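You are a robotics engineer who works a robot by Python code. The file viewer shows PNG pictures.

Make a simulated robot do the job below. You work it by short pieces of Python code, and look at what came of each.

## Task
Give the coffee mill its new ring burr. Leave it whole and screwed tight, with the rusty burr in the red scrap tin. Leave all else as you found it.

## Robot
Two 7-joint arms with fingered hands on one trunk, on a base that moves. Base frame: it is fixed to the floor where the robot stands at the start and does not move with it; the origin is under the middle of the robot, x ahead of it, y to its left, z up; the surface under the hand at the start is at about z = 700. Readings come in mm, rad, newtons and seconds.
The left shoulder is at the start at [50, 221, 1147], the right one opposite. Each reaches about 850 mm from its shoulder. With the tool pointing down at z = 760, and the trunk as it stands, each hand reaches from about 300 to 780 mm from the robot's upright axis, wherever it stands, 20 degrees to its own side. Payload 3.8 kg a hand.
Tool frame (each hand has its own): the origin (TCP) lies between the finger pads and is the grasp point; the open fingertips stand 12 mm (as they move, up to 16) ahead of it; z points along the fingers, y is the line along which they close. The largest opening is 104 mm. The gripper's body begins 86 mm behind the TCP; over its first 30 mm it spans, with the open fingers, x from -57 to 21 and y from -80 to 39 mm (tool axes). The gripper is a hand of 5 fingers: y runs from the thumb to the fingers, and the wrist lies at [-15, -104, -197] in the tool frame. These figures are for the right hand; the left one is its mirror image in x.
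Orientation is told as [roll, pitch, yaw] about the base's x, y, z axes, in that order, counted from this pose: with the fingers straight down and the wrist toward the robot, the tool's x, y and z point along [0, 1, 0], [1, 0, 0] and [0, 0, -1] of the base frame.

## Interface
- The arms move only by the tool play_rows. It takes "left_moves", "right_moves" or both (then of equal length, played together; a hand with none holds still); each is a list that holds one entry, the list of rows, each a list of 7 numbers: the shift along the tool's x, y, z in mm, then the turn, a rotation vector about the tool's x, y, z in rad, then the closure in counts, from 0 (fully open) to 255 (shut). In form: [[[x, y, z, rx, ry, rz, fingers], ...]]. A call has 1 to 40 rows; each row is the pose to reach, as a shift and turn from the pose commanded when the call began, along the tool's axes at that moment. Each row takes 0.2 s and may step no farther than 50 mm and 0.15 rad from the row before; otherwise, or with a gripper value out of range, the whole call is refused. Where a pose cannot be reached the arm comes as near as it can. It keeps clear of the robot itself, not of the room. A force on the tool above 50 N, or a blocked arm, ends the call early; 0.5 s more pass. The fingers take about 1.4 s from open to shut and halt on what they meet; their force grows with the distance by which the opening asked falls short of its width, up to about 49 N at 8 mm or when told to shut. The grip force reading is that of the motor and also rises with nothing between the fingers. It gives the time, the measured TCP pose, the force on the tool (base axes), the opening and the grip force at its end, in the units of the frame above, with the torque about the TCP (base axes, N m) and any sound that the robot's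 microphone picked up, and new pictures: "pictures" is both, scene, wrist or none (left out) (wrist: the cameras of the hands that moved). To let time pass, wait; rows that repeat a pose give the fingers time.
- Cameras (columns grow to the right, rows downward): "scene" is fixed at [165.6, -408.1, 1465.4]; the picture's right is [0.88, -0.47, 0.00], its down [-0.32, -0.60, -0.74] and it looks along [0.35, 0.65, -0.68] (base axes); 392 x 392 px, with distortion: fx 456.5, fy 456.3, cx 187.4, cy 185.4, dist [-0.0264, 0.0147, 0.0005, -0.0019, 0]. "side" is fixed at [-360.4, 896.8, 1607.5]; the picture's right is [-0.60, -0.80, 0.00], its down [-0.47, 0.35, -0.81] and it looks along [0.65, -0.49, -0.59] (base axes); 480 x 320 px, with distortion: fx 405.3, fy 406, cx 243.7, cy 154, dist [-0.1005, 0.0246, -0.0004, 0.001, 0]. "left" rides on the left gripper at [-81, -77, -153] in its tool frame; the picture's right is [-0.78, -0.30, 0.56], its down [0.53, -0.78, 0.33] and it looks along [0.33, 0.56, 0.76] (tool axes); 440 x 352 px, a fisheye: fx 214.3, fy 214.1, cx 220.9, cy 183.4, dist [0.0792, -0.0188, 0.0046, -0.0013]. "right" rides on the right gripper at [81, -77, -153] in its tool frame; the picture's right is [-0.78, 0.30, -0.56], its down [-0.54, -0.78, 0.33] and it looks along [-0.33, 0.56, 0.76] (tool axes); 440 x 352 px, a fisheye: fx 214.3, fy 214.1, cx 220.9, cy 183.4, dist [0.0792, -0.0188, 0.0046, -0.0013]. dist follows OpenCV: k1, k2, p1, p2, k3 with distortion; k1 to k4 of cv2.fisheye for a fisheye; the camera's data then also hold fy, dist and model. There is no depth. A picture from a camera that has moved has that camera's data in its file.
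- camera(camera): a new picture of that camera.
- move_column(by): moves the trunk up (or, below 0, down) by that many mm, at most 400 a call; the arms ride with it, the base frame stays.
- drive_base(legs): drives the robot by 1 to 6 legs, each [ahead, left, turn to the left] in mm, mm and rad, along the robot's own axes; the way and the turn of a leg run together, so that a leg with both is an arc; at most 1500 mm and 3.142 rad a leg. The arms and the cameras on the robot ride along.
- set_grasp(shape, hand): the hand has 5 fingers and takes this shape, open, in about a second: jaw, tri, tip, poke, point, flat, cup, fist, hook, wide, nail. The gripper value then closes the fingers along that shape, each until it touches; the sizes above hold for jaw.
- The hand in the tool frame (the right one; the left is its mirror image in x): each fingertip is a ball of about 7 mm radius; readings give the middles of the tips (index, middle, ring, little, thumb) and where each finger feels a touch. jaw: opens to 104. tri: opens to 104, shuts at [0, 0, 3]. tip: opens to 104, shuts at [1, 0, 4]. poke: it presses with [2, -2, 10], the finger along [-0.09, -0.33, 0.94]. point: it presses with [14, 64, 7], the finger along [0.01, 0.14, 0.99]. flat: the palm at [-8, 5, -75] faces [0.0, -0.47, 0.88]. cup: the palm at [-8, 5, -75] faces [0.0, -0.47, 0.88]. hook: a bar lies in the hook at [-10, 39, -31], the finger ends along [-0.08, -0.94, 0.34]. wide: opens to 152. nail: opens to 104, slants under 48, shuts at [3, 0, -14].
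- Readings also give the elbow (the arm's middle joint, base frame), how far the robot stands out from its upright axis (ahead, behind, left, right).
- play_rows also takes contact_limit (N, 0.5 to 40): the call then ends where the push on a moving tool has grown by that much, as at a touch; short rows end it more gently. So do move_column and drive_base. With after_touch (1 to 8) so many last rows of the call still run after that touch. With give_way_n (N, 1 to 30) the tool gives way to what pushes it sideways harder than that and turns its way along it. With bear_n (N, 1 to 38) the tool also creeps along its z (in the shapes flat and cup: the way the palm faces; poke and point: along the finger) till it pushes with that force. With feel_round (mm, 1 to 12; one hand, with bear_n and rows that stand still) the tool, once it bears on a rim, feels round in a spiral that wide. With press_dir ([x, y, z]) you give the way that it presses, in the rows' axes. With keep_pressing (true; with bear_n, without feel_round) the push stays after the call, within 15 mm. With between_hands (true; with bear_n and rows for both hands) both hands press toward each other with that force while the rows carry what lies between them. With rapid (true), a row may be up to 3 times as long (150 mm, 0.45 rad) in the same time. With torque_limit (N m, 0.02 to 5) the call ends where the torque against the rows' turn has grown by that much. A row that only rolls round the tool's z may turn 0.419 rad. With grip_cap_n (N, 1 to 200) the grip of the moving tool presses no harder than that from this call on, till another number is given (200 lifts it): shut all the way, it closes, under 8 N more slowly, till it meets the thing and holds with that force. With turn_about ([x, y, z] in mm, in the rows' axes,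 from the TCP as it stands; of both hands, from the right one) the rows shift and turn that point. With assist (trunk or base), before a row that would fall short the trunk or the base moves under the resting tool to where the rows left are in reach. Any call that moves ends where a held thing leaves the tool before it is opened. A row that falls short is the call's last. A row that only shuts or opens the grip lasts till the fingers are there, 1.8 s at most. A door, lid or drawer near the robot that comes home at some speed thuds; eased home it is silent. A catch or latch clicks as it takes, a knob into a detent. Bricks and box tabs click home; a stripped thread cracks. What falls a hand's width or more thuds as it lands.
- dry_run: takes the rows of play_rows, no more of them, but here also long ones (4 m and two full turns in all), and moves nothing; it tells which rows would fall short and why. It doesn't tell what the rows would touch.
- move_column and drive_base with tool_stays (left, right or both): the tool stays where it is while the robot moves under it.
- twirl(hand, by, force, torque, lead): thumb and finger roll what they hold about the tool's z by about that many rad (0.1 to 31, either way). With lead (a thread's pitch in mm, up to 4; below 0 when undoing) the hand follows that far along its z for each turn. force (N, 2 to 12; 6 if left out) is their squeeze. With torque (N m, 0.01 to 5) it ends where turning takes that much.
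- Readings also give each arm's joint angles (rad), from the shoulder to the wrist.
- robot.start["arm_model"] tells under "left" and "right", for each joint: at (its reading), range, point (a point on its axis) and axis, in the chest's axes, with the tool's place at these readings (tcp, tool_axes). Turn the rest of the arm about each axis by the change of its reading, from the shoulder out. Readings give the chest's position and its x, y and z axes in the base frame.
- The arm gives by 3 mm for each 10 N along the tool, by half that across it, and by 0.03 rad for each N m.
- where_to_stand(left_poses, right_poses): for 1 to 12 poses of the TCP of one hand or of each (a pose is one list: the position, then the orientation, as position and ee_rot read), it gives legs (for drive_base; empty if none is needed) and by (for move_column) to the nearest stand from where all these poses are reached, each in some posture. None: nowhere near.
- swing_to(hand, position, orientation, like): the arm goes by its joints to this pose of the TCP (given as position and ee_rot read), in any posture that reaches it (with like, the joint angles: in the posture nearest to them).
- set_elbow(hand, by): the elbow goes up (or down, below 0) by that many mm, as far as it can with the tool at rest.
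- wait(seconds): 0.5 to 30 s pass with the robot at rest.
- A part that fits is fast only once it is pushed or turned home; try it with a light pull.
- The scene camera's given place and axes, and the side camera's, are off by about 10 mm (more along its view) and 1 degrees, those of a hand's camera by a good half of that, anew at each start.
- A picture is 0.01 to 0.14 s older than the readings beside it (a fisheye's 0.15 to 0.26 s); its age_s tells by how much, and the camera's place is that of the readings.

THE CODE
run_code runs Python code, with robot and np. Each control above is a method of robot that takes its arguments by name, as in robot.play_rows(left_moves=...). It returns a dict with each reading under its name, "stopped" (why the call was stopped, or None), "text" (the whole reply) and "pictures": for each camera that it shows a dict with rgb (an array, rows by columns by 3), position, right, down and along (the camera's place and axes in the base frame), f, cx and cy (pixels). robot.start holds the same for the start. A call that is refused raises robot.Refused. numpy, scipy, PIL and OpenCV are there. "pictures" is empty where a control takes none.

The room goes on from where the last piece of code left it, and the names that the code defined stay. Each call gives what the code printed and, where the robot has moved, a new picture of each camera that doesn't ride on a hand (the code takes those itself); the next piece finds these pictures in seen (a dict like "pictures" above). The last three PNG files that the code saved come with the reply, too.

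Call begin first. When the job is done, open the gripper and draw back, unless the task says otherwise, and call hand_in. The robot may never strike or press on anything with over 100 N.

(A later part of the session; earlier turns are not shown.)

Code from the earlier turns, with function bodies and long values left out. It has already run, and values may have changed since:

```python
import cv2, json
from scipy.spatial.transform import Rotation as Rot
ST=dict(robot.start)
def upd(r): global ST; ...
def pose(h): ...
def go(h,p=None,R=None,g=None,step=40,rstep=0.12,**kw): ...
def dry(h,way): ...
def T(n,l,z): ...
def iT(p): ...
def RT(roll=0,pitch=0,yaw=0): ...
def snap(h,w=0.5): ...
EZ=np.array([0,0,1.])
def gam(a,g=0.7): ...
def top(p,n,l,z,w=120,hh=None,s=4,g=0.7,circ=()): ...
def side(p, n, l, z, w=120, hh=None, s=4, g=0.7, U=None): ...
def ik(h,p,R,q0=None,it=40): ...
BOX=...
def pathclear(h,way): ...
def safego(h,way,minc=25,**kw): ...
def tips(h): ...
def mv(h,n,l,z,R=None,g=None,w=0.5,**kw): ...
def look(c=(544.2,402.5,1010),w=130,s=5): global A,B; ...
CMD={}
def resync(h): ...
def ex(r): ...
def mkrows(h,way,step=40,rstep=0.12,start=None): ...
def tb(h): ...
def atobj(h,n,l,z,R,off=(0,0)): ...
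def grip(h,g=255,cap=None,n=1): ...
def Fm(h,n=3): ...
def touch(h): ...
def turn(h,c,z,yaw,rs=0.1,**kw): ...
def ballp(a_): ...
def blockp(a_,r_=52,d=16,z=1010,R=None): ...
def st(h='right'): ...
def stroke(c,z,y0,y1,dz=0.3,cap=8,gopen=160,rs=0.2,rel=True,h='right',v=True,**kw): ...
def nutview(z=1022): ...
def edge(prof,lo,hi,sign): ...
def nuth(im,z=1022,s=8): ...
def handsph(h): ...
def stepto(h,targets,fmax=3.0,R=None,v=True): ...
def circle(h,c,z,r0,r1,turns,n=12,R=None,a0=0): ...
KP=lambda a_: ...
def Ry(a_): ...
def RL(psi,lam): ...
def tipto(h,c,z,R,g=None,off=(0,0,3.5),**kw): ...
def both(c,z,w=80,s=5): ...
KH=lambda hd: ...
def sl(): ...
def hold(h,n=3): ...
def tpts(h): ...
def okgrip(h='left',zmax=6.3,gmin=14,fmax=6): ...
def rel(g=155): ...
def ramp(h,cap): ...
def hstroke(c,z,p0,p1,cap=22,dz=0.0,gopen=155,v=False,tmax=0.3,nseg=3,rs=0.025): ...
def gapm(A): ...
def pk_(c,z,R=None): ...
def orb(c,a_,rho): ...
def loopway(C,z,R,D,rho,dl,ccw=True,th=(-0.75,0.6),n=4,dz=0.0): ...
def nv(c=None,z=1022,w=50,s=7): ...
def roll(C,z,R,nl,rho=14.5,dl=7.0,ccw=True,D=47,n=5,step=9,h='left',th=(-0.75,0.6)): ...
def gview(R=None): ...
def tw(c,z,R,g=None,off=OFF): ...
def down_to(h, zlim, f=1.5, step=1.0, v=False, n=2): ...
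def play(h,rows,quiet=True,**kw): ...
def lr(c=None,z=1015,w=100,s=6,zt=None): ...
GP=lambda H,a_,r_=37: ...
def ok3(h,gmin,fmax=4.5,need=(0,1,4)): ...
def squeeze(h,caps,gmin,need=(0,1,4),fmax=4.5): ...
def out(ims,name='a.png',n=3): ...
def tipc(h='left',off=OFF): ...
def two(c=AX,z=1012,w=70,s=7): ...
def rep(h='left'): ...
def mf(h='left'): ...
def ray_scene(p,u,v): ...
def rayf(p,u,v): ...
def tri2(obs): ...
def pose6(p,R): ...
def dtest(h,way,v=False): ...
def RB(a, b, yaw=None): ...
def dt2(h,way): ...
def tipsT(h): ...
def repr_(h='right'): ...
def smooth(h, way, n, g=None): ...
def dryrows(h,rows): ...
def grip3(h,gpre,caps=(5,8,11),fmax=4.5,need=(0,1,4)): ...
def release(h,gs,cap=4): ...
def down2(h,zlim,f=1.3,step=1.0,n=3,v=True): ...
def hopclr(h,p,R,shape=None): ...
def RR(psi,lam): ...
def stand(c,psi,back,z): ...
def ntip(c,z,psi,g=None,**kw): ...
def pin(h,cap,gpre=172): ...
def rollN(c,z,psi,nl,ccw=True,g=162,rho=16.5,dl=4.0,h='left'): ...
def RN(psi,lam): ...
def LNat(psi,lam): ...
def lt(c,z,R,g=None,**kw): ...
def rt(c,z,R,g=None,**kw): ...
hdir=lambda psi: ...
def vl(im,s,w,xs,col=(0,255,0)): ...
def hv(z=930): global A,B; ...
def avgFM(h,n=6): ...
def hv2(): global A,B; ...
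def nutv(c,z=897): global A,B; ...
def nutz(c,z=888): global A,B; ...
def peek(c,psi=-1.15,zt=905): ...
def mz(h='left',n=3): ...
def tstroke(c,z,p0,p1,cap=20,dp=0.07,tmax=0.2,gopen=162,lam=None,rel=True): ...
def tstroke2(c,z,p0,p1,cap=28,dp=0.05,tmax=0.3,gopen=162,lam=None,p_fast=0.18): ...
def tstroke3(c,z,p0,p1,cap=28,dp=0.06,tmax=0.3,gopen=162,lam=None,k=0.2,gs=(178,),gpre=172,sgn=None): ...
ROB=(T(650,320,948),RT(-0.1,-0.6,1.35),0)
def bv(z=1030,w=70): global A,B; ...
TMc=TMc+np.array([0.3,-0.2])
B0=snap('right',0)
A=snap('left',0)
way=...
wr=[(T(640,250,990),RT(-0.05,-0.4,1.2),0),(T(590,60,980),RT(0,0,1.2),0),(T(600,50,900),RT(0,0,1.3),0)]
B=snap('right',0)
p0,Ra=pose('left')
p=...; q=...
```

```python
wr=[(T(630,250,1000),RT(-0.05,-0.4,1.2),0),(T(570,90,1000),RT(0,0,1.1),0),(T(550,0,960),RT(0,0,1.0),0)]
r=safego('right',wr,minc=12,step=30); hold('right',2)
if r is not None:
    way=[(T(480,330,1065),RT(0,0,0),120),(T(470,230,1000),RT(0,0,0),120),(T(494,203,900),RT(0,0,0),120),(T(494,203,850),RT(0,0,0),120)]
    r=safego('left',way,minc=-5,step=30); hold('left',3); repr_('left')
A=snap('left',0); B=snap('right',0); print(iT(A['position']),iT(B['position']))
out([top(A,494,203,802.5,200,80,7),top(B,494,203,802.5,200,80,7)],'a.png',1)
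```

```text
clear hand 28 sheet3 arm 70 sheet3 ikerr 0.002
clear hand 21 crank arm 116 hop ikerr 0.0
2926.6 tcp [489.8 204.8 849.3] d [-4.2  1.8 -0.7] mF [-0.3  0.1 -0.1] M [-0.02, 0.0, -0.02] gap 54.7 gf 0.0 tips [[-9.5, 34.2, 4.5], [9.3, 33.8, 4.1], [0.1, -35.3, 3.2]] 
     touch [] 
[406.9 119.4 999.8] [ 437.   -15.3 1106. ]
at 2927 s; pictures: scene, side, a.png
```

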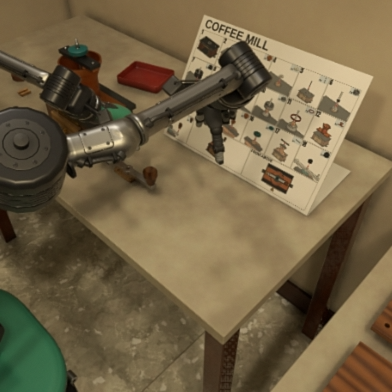

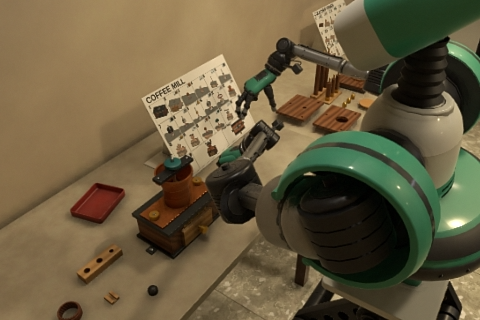

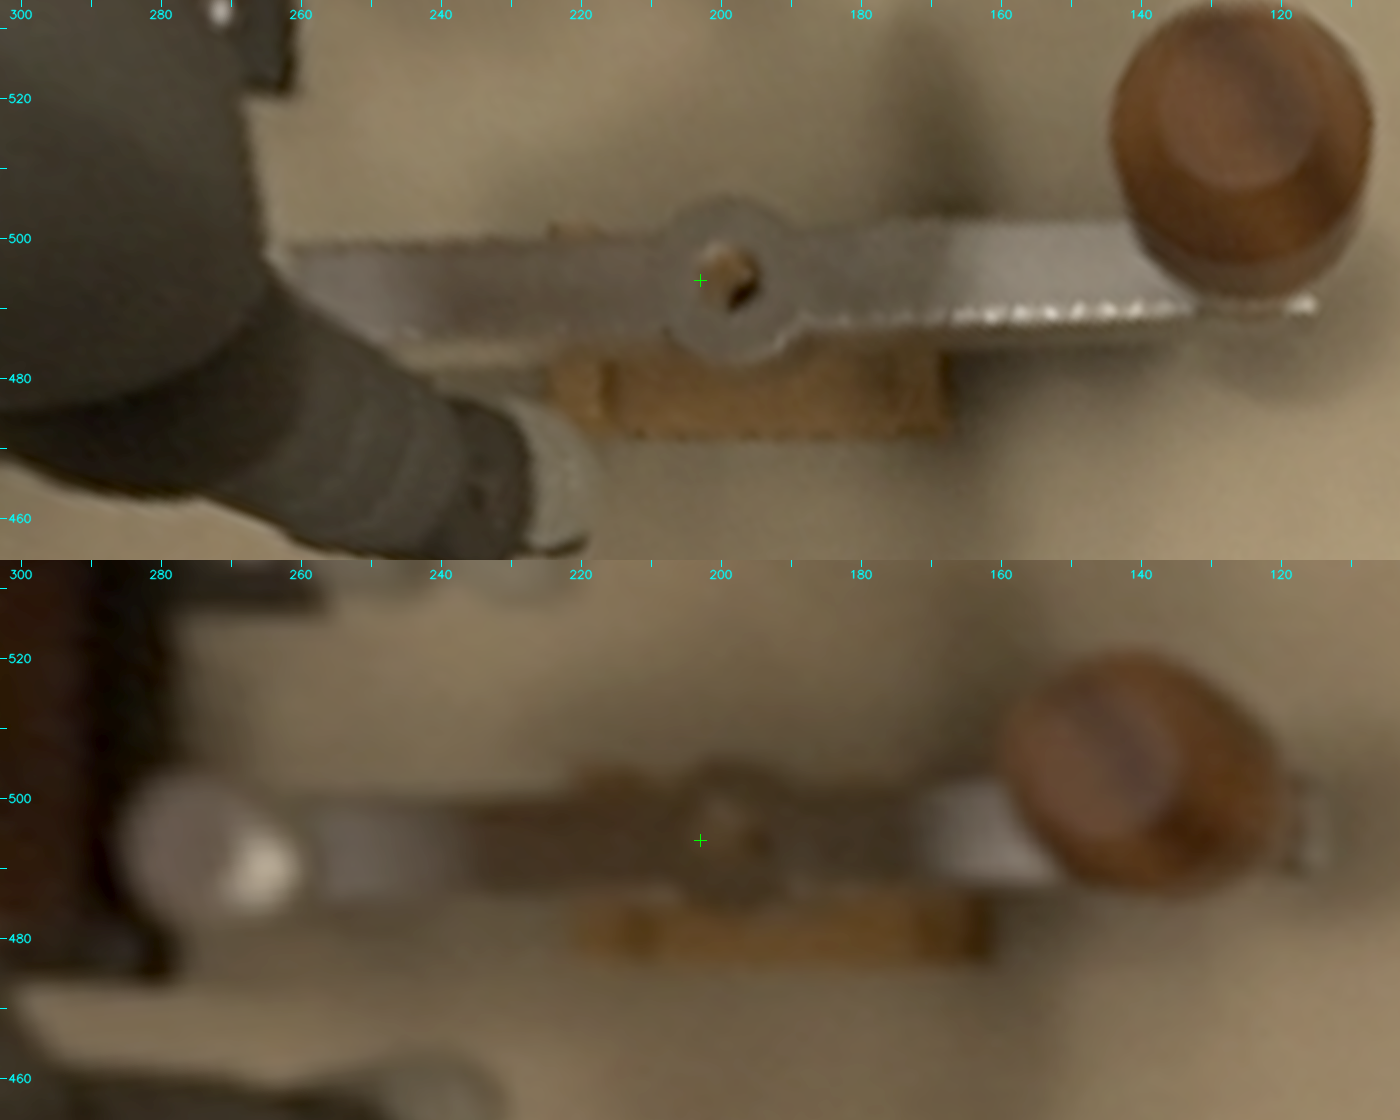

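```python
CPc=np.array([497.0,198.0]); ims=[]; KP=[]
for yw in (-0.7,0.0):
    r=go('left',T(*CPc,870),RT(0,0,yw),120,step=10,rstep=0.1); hold('left',2)
    if yw==0: r=go('left',T(*CPc,825),RT(0,0,yw),120,step=10,contact_limit=2.5)
    hold('left',3); repr_('left'); A=snap('left',0); KP.append(A); print(iT(A['position']))
    ims.append(top(A,494,199,802.5,80,70,10,circ=(11,)))
out(ims,'a.png')
```

```text
2931.9 tcp [493.9 199.  868.6] d [-3.1  1.  -1.4] mF [ 0.5  0.2 -0.2] M [-0.05, 0.0, -0.02] gap 54.7 gf 0.1 tips [[-9.5, 34.2, 4.5], [9.3, 33.8, 4.1], [0.1, -35.3, 3.2]] 
     touch [] 
[ 376.9  187.4 1020. ]
2938.3 tcp [494.1 200.2 824.4] d [-2.9  2.2 -0.6] mF [0.1 0.3 0.3] M [0.0, 0.02, 0.01] gap 54.7 gf 0.0 tips [[-9.5, 34.2, 4.5], [9.3, 33.8, 4.1], [0.1, -35.3, 3.2]] 
     touch [] 
[412.  115.5 974. ]
at 2938 s; pictures: scene, side, a.png
```

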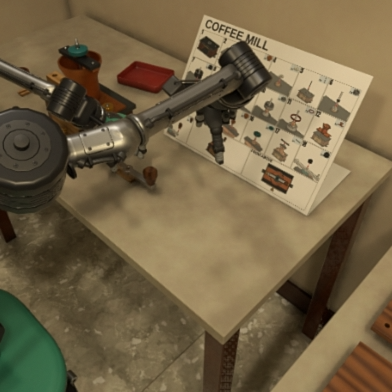

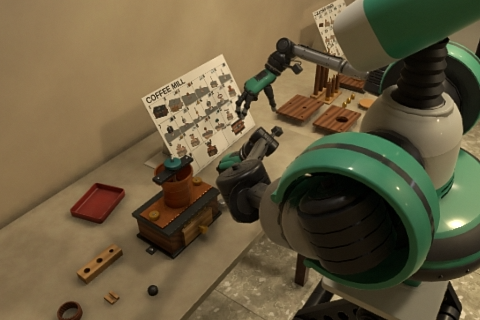

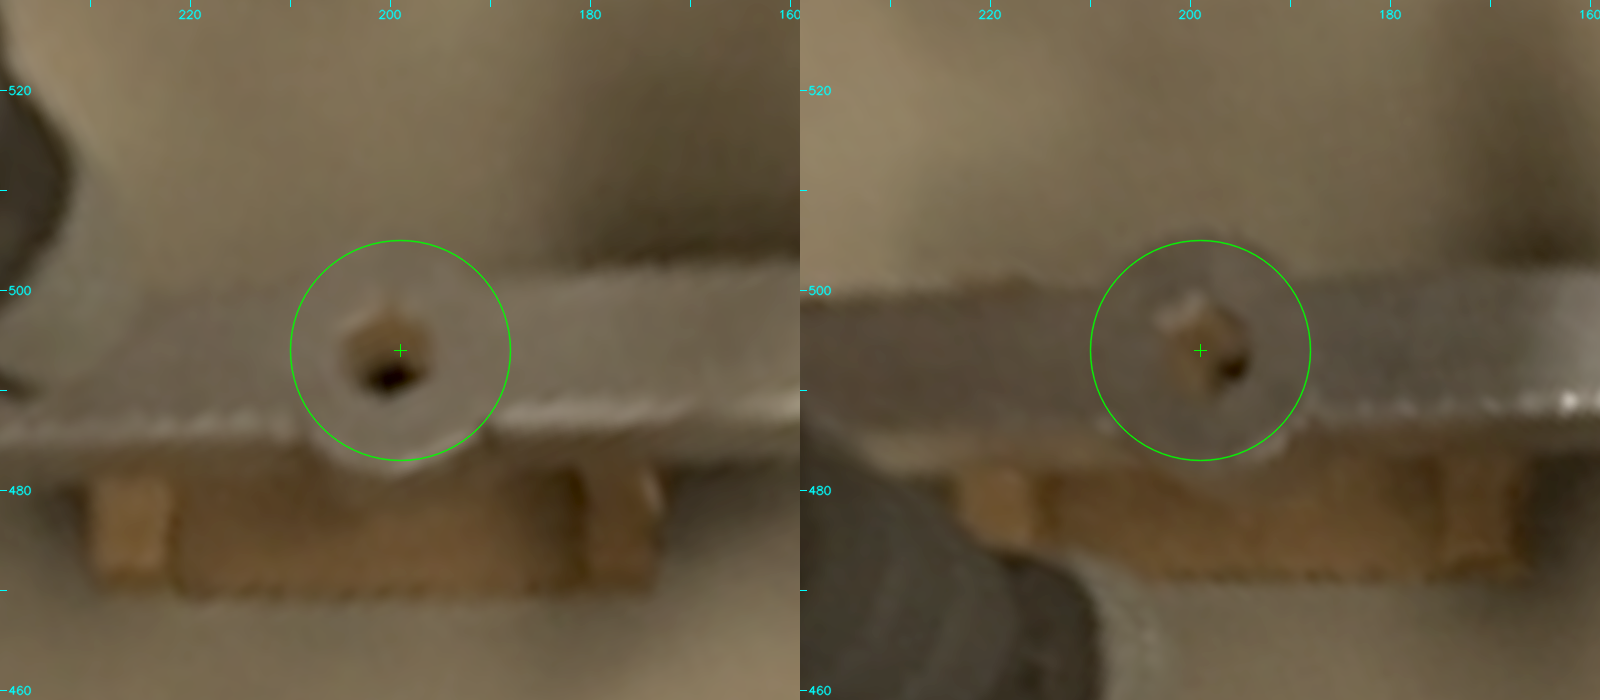

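```python
CPc=np.array([497.6,198.0]); RCp=RT(0,0,0.025)
r=go('left',T(*CPc,801),RCp,150,step=6,contact_limit=2.5); hold('left',3); repr_('left')
A0=snap('left',0); B0=snap('right',0); ok=False
e=np.array([495.0,199.8])-iT(pose('left')[0])[:2]; print(e)
out([top(A0,494,199,802.5,80,80,10,circ=(11,)),top(B0,494,199,800,80,80,10,circ=(11,))],'a.png')
```

```text
>> left hand out of reach, approached as far as the arm can: row 5 (row 5: the arm would meet the robot's body; short by 6.0 mm and 0.0 rad)
2942.6 tcp [493.7 201.3 806.8] d [0.1 0.2 0. ] mF [ 0.2 -0.1  0.1] M [0.02, -0.01, 0.01] gap 43.2 gf 0.1 tips [[-8.9, 28.7, 3.8], [8.2, 29.1, 3.8], [0.4, -28.7, 3.3]] 
     touch [] 
[ 1.3 -1.5]
at 2943 s; pictures: scene, side, a.png
```

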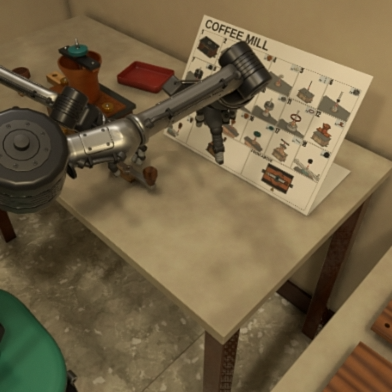

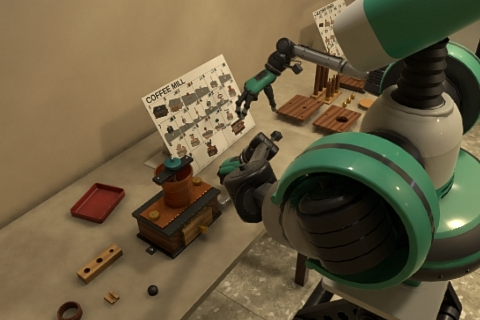

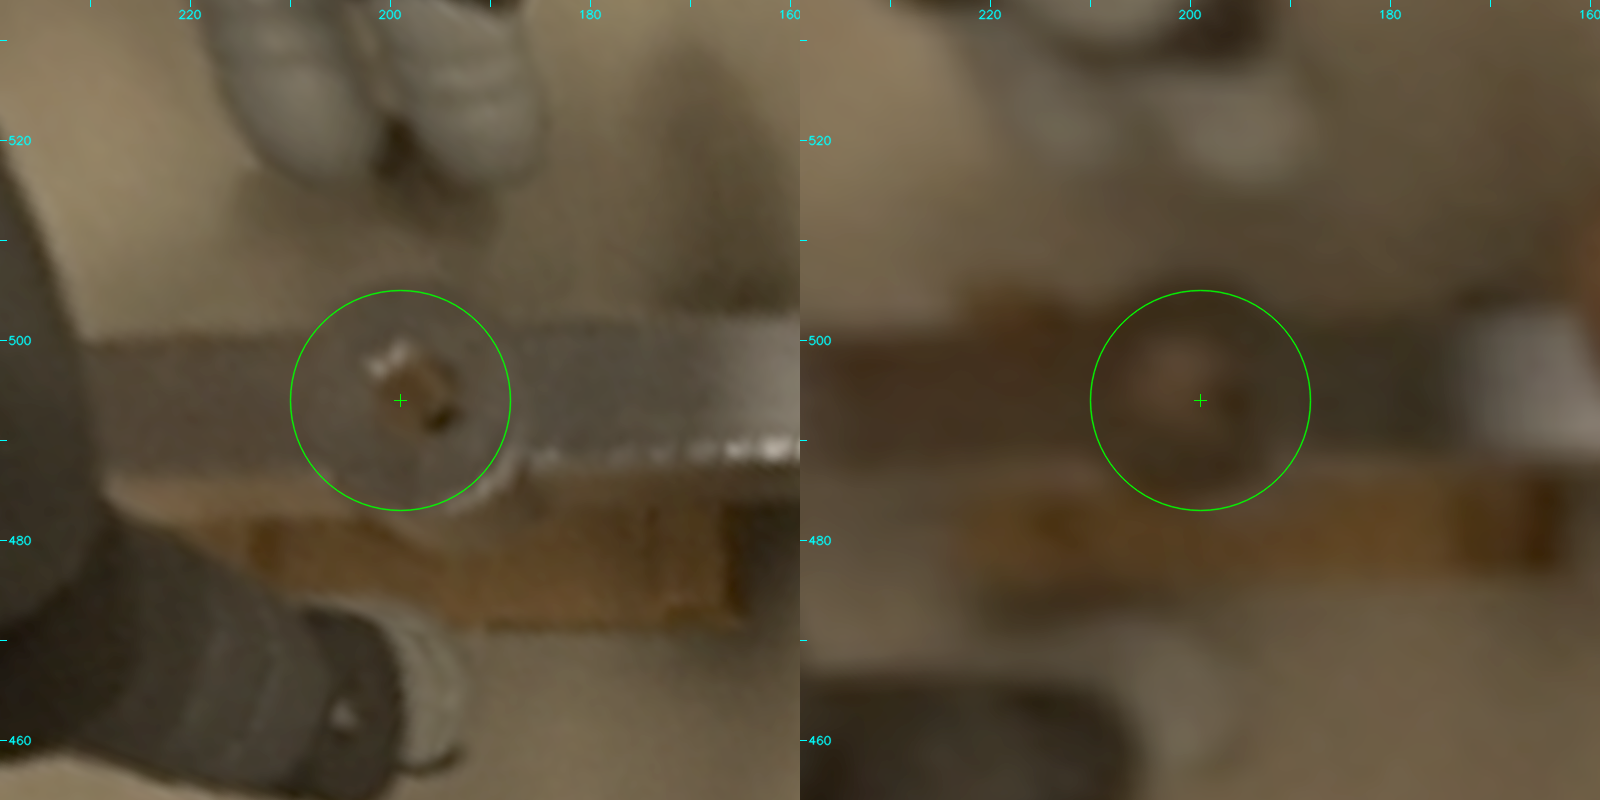

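```python
resync('left'); go('left',T(*CPc,850),RCp,150,step=10); hold('left',2)
print(ST['left_joint angles'],iT(ST['left_elbow']))
r=upd(robot.set_elbow(hand='left',by=50)); print(r['stopped'],ST['left_joint angles'],iT(ST['left_elbow'])); repr_('left'); resync('left')
dry('left',[(T(*CPc,797),RCp,150)])
dry('left',[(T(CPc[0]+5,CPc[1]-6,790),RCp,150)])
```

```text
[1.077, -0.316, -1.562, 0.838, 0.417, -1.204, 1.414] [ 252.2  497.9 1126.4]
None [1.302, -0.358, -1.957, 0.834, 0.82, -1.086, 1.59] [ 267.5  485.9 1175.6]
2947.9 tcp [497.8 198.2 851. ] d [0.2 0.2 1. ] mF [ 0.1 -0.2 -0.2] M [0.01, -0.01, 0.0] gap 43.2 gf 0.0 tips [[-8.9, 28.7, 3.8], [8.2, 29.1, 3.8], [0.4, -28.7, 3.3]] 
     touch [] 
left hand would fall short: row 1 (row 1: the arm would meet the robot's body; short by 21.0 mm and 0.0 rad; the last pose is in reach with the trunk moved by -100.0 mm; with assist the robot looks for a place from which the rows are in reach)
left fingertips at the last pose, as now bent (base frame): [[443.0, 340.0, 792.0], [438.0, 357.0, 792.0], [399.0, 361.0, 851.0], [395.0, 371.0, 858.0], [387.0, 330.0, 794.0]]
left hand would fall short: row 1 (row 1: the arm would meet the robot's body; short by 37.0 mm and 0.0 rad; the last pose is in reach with the trunk moved by -100.0 mm; with assist the robot looks for a place from which the rows are in reach)
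left fingertips at the last pose, as now bent (base frame): [[450.0, 336.0, 785.0], [445.0, 353.0, 785.0], [406.0, 356.0, 844.0], [402.0, 366.0, 851.0], [393.0, 325.0, 787.0]]
at 2948 s; pictures: scene, side
```

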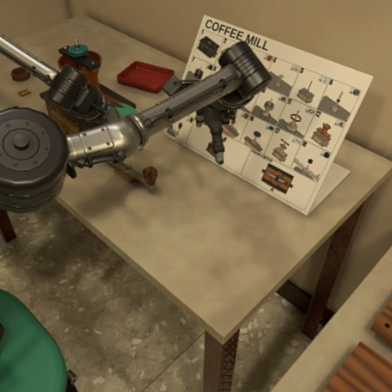

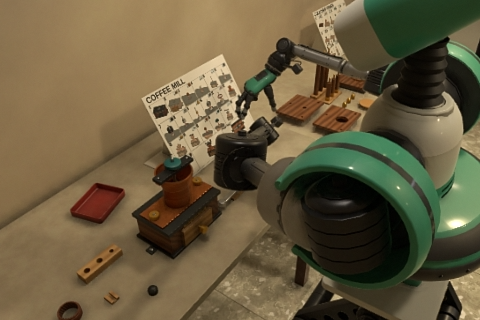

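```python
go('left',T(*CPc,890),RCp,150,step=15)
r=upd(robot.set_elbow(hand='left',by=-55)); resync('left')
r=upd(robot.move_column(by=-80,tool_stays='both')); resync('left'); resync('right'); print(r['stopped'],ST['chest position'],ST['trunk travel left (down, up)'],ST['left_joint angles'])
hold('left',2); repr_('left'); repr_('right')
dry('left',[(T(CPc[0]+5,CPc[1]-6,790),RCp,150)])
dry('left',[(T(*CPc,800),RCp,150),(T(470,230,1000),RCp,150),(T(480,330,1080),RCp,150),(T(545,400,1080),RCp,150),(T(545,400,1010),RCp,150)])
```

```text
None [-119.6, 376.1, 1186.0] [-257.0, 199.0] [1.119, -0.255, -1.236, 1.189, 0.267, -1.567, 1.255]
2954.7 tcp [498.2 196.5 889.7] d [ 0.7  0.7 -0.4] mF [-0.3 -0.1 -0.4] M [0.03, 0.01, 0.02] gap 43.2 gf 0.1 tips [[-8.9, 28.7, 3.8], [8.2, 29.1, 3.8], [0.4, -28.7, 3.3]] 
     touch [] 
2954.7 tcp [549.    1.9 959.3] d [0.1 0.7 0.3] mF [ 0.  -0.2  0.1] M [0.0, 0.01, 0.03] gap 97.9 gf 0.0 tips [[8.4, 56.8, 3.6], [-7.9, 59.1, 3.9], [0.2, -58.6, 2.0]] 
     touch [] 
every row is in reach
left fingertips at the last pose, as now bent (base frame): [[450.0, 338.0, 785.0], [445.0, 355.0, 785.0], [406.0, 359.0, 844.0], [401.0, 369.0, 851.0], [393.0, 328.0, 786.0]]
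every row is in reach
left fingertips at the last pose, as now bent (base frame): [[428.0, 548.0, 1006.0], [423.0, 566.0, 1006.0], [384.0, 569.0, 1065.0], [379.0, 579.0, 1072.0], [371.0, 538.0, 1007.0]]
at 2955 s; pictures: scene, side
```

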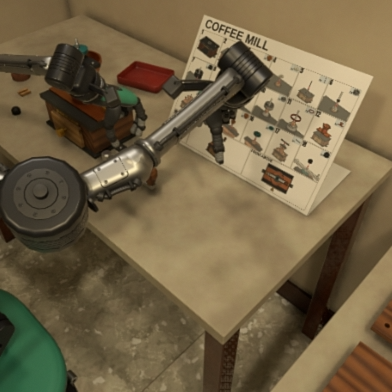

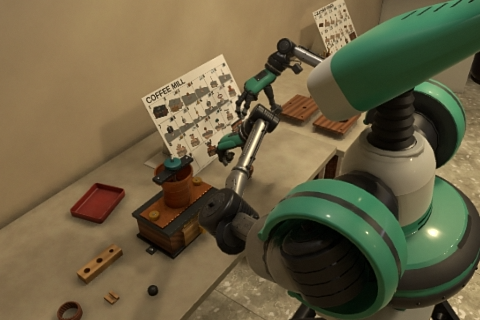

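```python
CPc=np.array([495.0,199.3])
go('left',T(*CPc,830),RCp,150,step=15); hold('left',2)
r=go('left',T(*CPc,801),RCp,150,step=6,contact_limit=2.5); hold('left',3); repr_('left')
A0=snap('left',0); B0=snap('right',0); p=iT(pose('left')[0])
out([top(A0,p[0],p[1],p[2]+1,80,80,10,circ=(11.5,)),top(B0,p[0],p[1],p[2]+1,80,80,10,circ=(11.5,))],'a.png')
```

```text
2961.2 tcp [495.1 199.6 801.5] d [0.1 0.3 0.5] mF [0.1 0.1 0.1] M [0.01, 0.0, 0.0] gap 43.2 gf 0.1 tips [[-8.9, 28.7, 3.8], [8.2, 29.1, 3.8], [0.4, -28.7, 3.3]] 
     touch []
at 2961 s; pictures: scene, side, a.png
```

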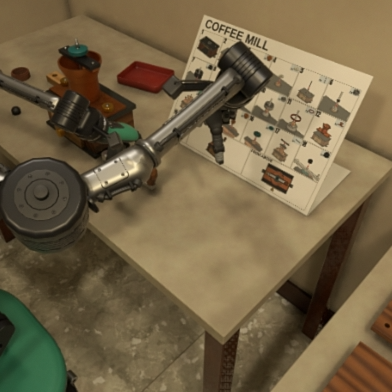

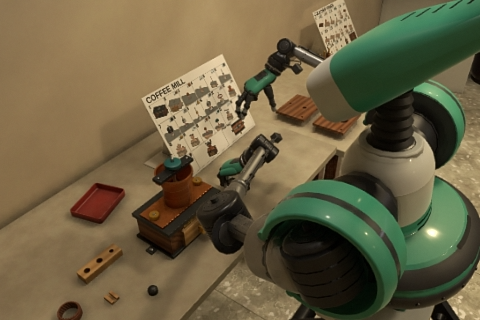

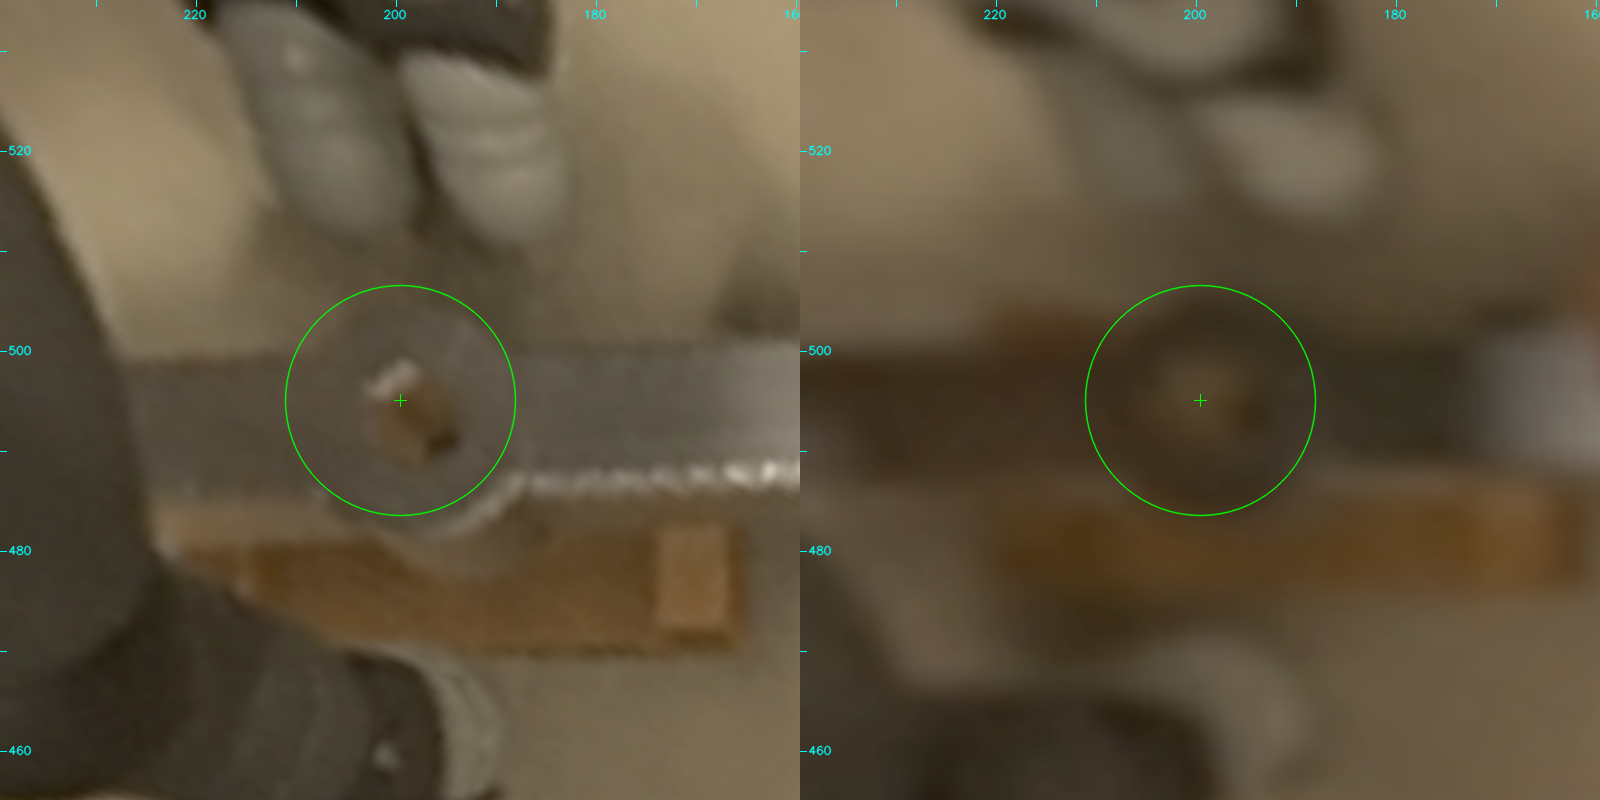

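```python
CPc=CPc+np.array([-0.7,-0.5])
r=go('left',T(*CPc,799.7),RCp,150,step=3,contact_limit=2.5); hold('left',2)
ok=grip3('left',172,(5,8,11))
A0=snap('left',0); p=iT(pose('left')[0]); ims=[top(A0,p[0],p[1]-30,p[2]+1,150,80,6)]
if ok:
    go('left',T(*CPc,807),RCp,step=2); hold('left',4); repr_('left')
    upd(robot.wait(seconds=3)); repr_('left')
    A1=snap('left',0); p=iT(pose('left')[0]); ims.append(top(A1,p[0],p[1]-30,p[2]+1,150,80,6))
    a=A0['raw']['rgb']; b=A1['raw']['rgb']
    ov=np.dstack([cv2.cvtColor(a,cv2.COLOR_RGB2GRAY),cv2.cvtColor(b,cv2.COLOR_RGB2GRAY),cv2.cvtColor(b,cv2.COLOR_RGB2GRAY)])
    ims.append(gam(cv2.resize(ov[130:270,180:380],None,fx=4.5,fy=4.5,interpolation=cv2.INTER_CUBIC),0.7))
out(ims,'a.png',2)
```

```text
2970.9 tcp [496.1 200.2 799.7] d [1.8 1.4 0. ] mF [-0.2 -0.6 -0.3] M [0.03, 0.01, 0.01] gap 16.8 gf 7.7 tips [[-9.3, 15.6, 4.4], [9.7, 14.9, 3.9], [-0.1, -15.7, 3.6]] 
     touch [(0, [-7.8, 10.4, 4.6]), (1, [9.7, 10.1, 3.4]), (4, [0.9, -9.5, 3.7])] 
2973.4 tcp [496.2 199.8 805.6] d [ 1.9  1.  -1.4] mF [-0.4  0.3 -2.7] M [0.01, -0.01, -0.01] gap 15.7 gf 11.2 tips [[-9.1, 13.2, 2.9], [9.7, 14.9, 3.9], [0.1, -14.9, 2.7]] 
     touch [(0, [-6.7, 8.5, 2.7]), (1, [9.1, 10.8, 4.3]), (4, [1.6, -10.3, 3.3])] 
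2976.5 tcp [496.2 199.8 805.6] d [ 1.9  1.  -1.4] mF [-0.1 -0.1 -2.6] M [0.01, -0.02, -0.02] gap 14.3 gf 11.5 tips [[-8.6, 13.1, 4.3], [7.9, 15.2, 3.9], [0.1, -14.9, 2.7]] 
     touch [(0, [-7.4, 8.2, 4.0]), (1, [7.8, 11.1, 3.8]), (4, [2.3, -10.6, 2.5])]
at 2977 s; pictures: scene, side, a.png
```

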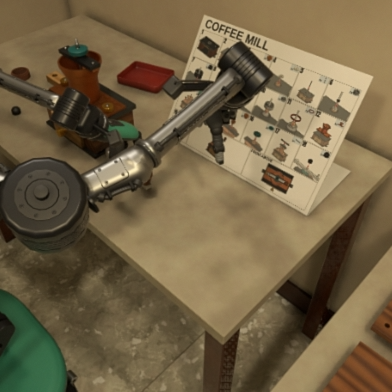

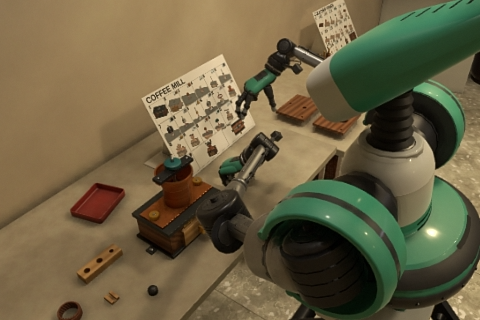

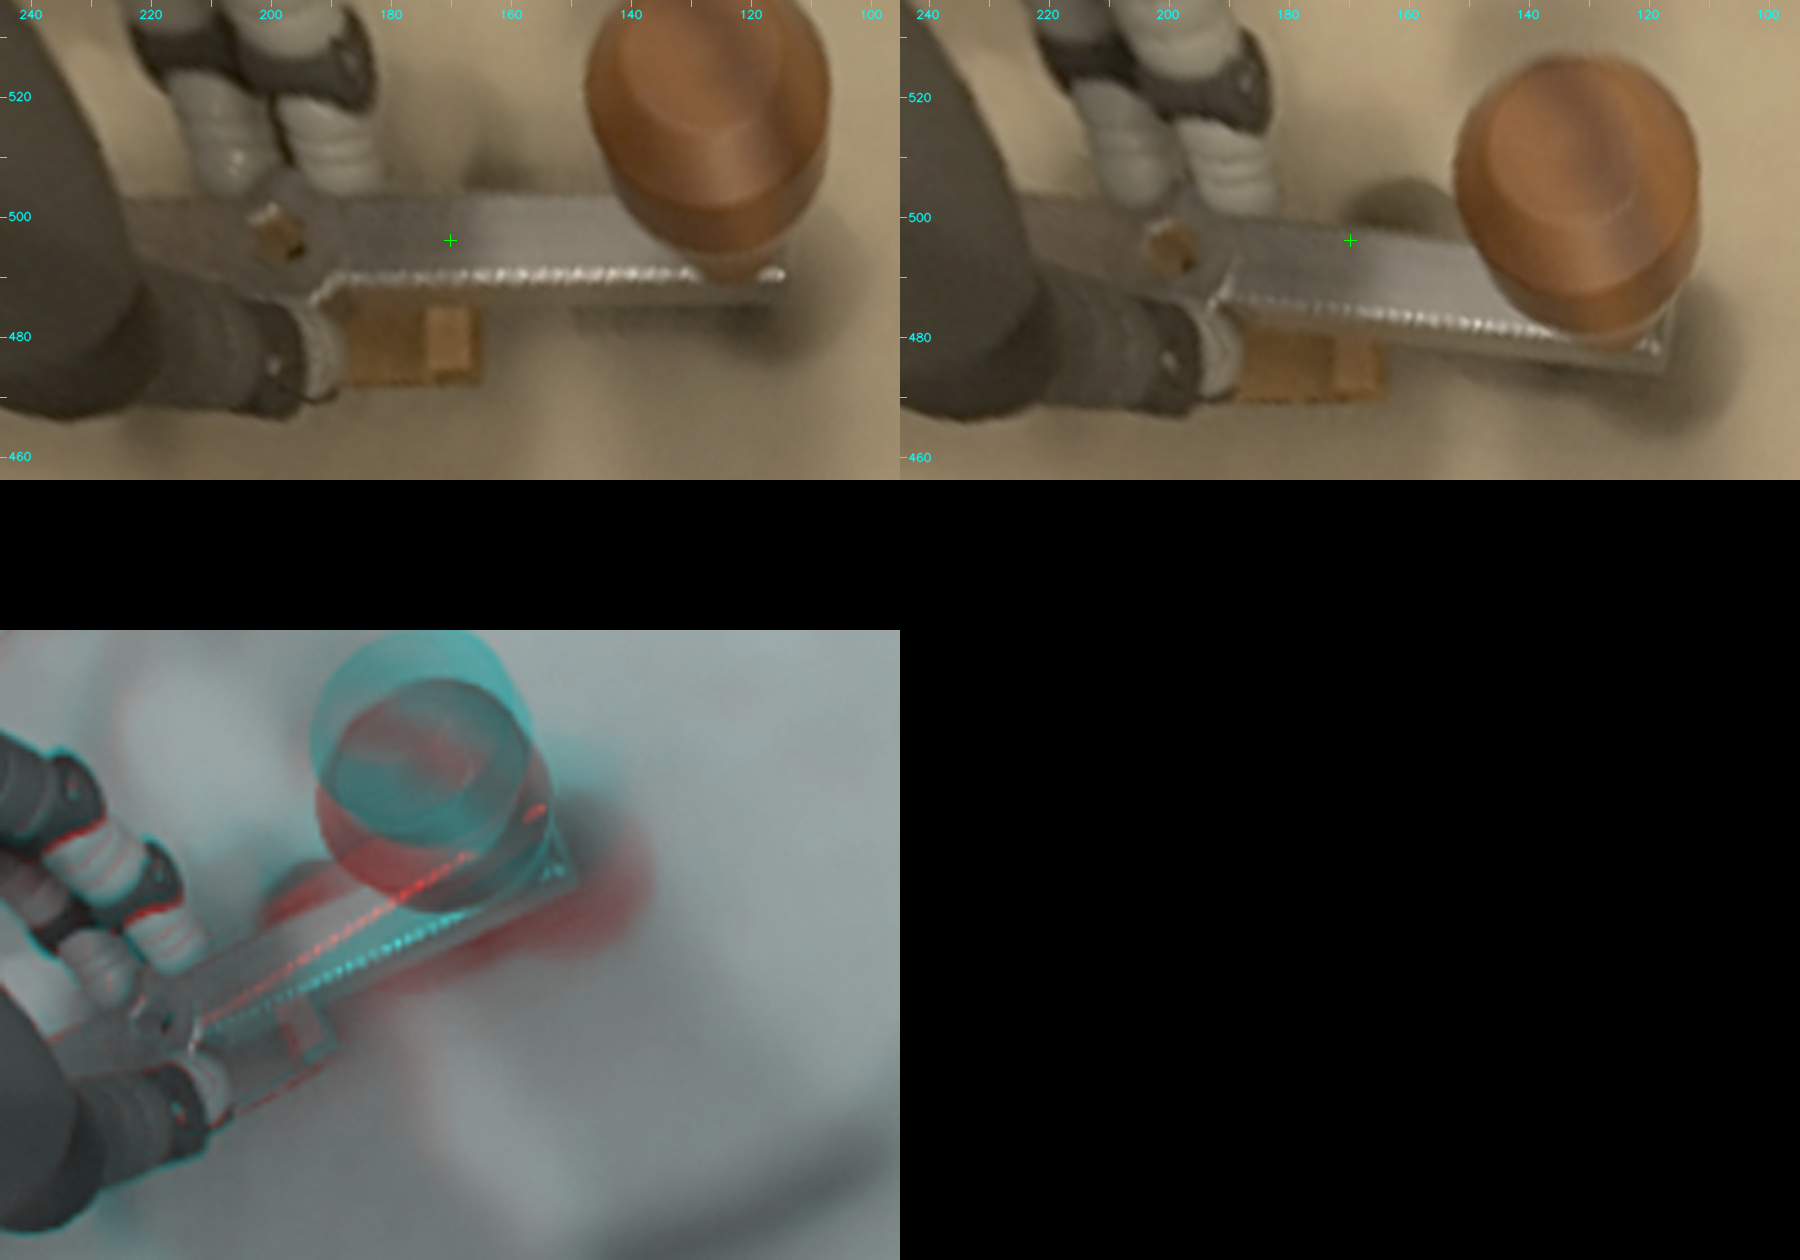

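```python
ims=[]
for k in range(3):
    upd(robot.wait(seconds=3)); repr_('left'); A2=snap('left',0); p=iT(pose('left')[0]); ims.append(top(A2,p[0],p[1]-30,p[2]+1,150,80,6))
B=snap('right',0); ims.append(side(B,496,199,810,150,80,6))
out(ims,'a.png',2)
```

```text
2981.6 tcp [496.2 199.8 805.6] d [ 1.9  1.  -1.4] mF [ 0.1  0.  -2.7] M [0.01, -0.04, 0.02] gap 14.1 gf 11.0 tips [[-8.6, 13.1, 4.3], [9.2, 14.0, 2.6], [-1.2, -15.1, 3.2]] 
     touch [(0, [-6.4, 7.9, 3.9]), (1, [9.4, 9.8, 2.8]), (4, [0.1, -9.6, 3.3])] 
2985.1 tcp [496.2 199.8 805.6] d [ 1.9  1.  -1.4] mF [-0.1 -0.1 -2.7] M [0.0, 0.01, 0.0] gap 16.2 gf 11.0 tips [[-8.3, 13.2, 3.7], [7.4, 14.6, 4.3], [-0.4, -15.1, 2.4]] 
     touch [(0, [-5.8, 8.1, 2.9]), (1, [7.9, 10.5, 3.5]), (4, [1.8, -9.8, 3.0])] 
2988.7 tcp [496.2 199.8 805.6] d [ 1.9  1.  -1.4] mF [ 0.1  0.  -2.5] M [0.0, 0.0, -0.01] gap 16.1 gf 11.1 tips [[-8.3, 13.2, 3.7], [8.2, 14.7, 3.5], [-0.4, -15.1, 2.4]] 
     touch [(0, [-6.9, 8.0, 2.8]), (1, [8.0, 10.2, 3.0]), (4, [1.6, -10.3, 2.8])]
at 2989 s; pictures: scene, side, a.png
```

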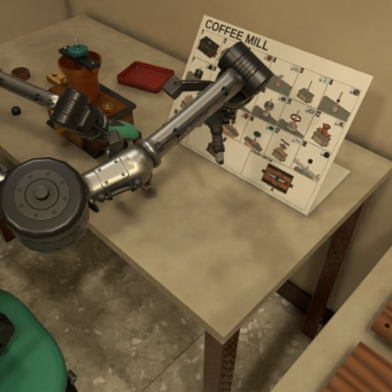

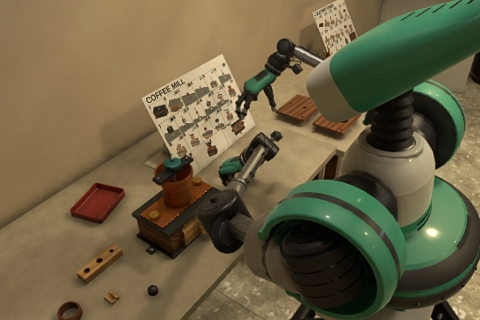

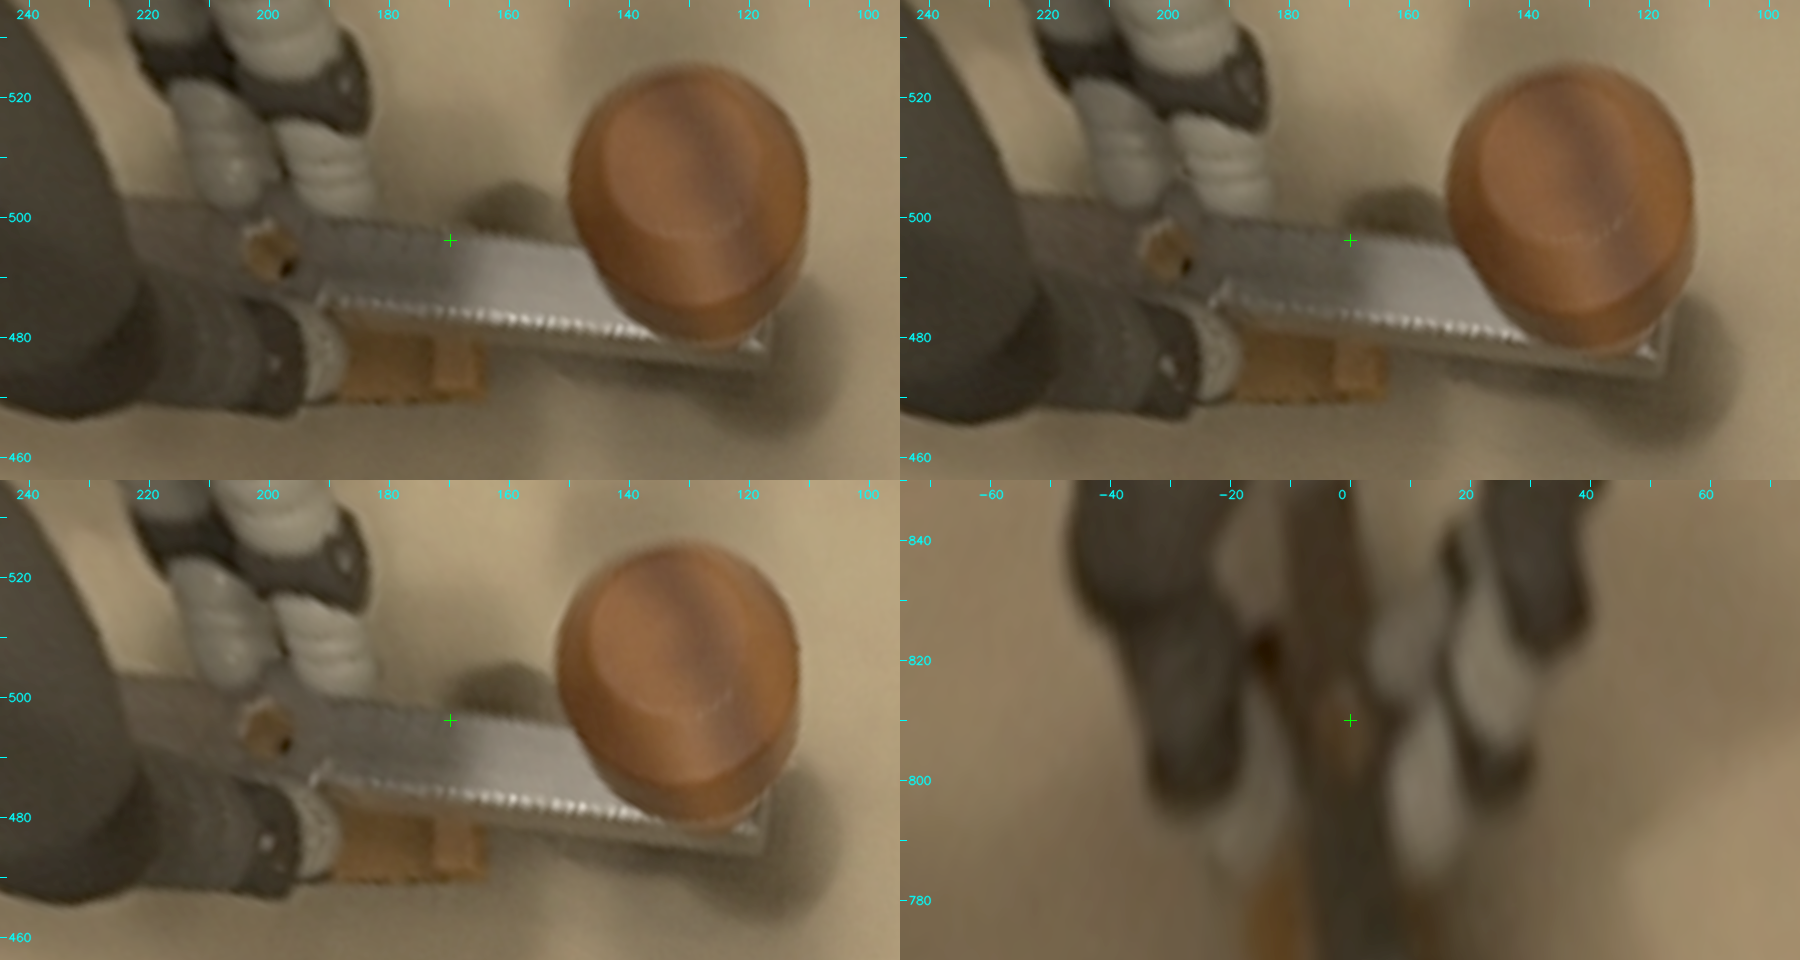

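```python
CY=0.14; CMc=np.array([544.5,401.0])
way=[(T(495,193,850),RT(0,0,0.05)),(T(500,192,930),RT(0,0,CY)),(T(515,215,1030),RT(0,0,CY)),(T(530,280,1068),RT(0,0,CY)),(T(*CMc,1068),RT(0,0,CY))]
rows=smooth('left',way,40); d=dryrows('left',rows); print(d)
wr=[(T(580,100,990),RT(0,0,1.1),0),(T(635,240,975),RT(-0.05,-0.4,1.25),0),ROB]
if 'every row' in d:
    r=play('left',rows); hold('left',1); repr_('left')
    r=safego('right',wr,minc=12,step=35); hold('left',2); repr_('left')
    A=snap('left',0); B=snap('right',0); p=iT(pose('left')[0]); print(iT(B['position']))
    out([top(A,p[0],p[1]-30,p[2]+1,150,80,6),side(B,543.5,402,1045,110,110,7),gam(cv2.resize(B['rgb'],None,fx=2,fy=2),0.7)],'a.png',2)
```

```text
every row is in reach
2999.9 tcp [ 546.7  400.6 1065.9] d [ 2.2 -0.4 -2.1] mF [-0.  -0.1 -1.9] M [0.01, -0.01, 0.02] gap 15.3 gf 10.3 tips [[-8.9, 12.3, 2.9], [10.0, 14.0, 2.7], [-0.4, -15.1, 2.4]] 
     touch [(0, [-8.3, 7.9, 2.7]), (1, [9.4, 9.6, 2.6]), (4, [1.7, -9.4, 3.6])] 
clear hand 19 sheet3 arm 57 sheet3 ikerr 0.002
3003.7 tcp [ 547.6  400.6 1067.6] d [ 3.1 -0.4 -0.4] mF [-0.2  0.4 -2.6] M [0.02, 0.0, 0.02] gap 14.4 gf 10.9 tips [[-8.5, 12.2, 2.8], [7.5, 15.0, 3.2], [1.5, -15.0, 3.6]] 
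     touch [(0, [-6.1, 7.4, 3.0]), (1, [7.9, 10.0, 3.5]), (4, [2.3, -10.3, 2.7])] 
[ 523.   205.9 1018.6]
at 3004 s; pictures: scene, side, a.png
```

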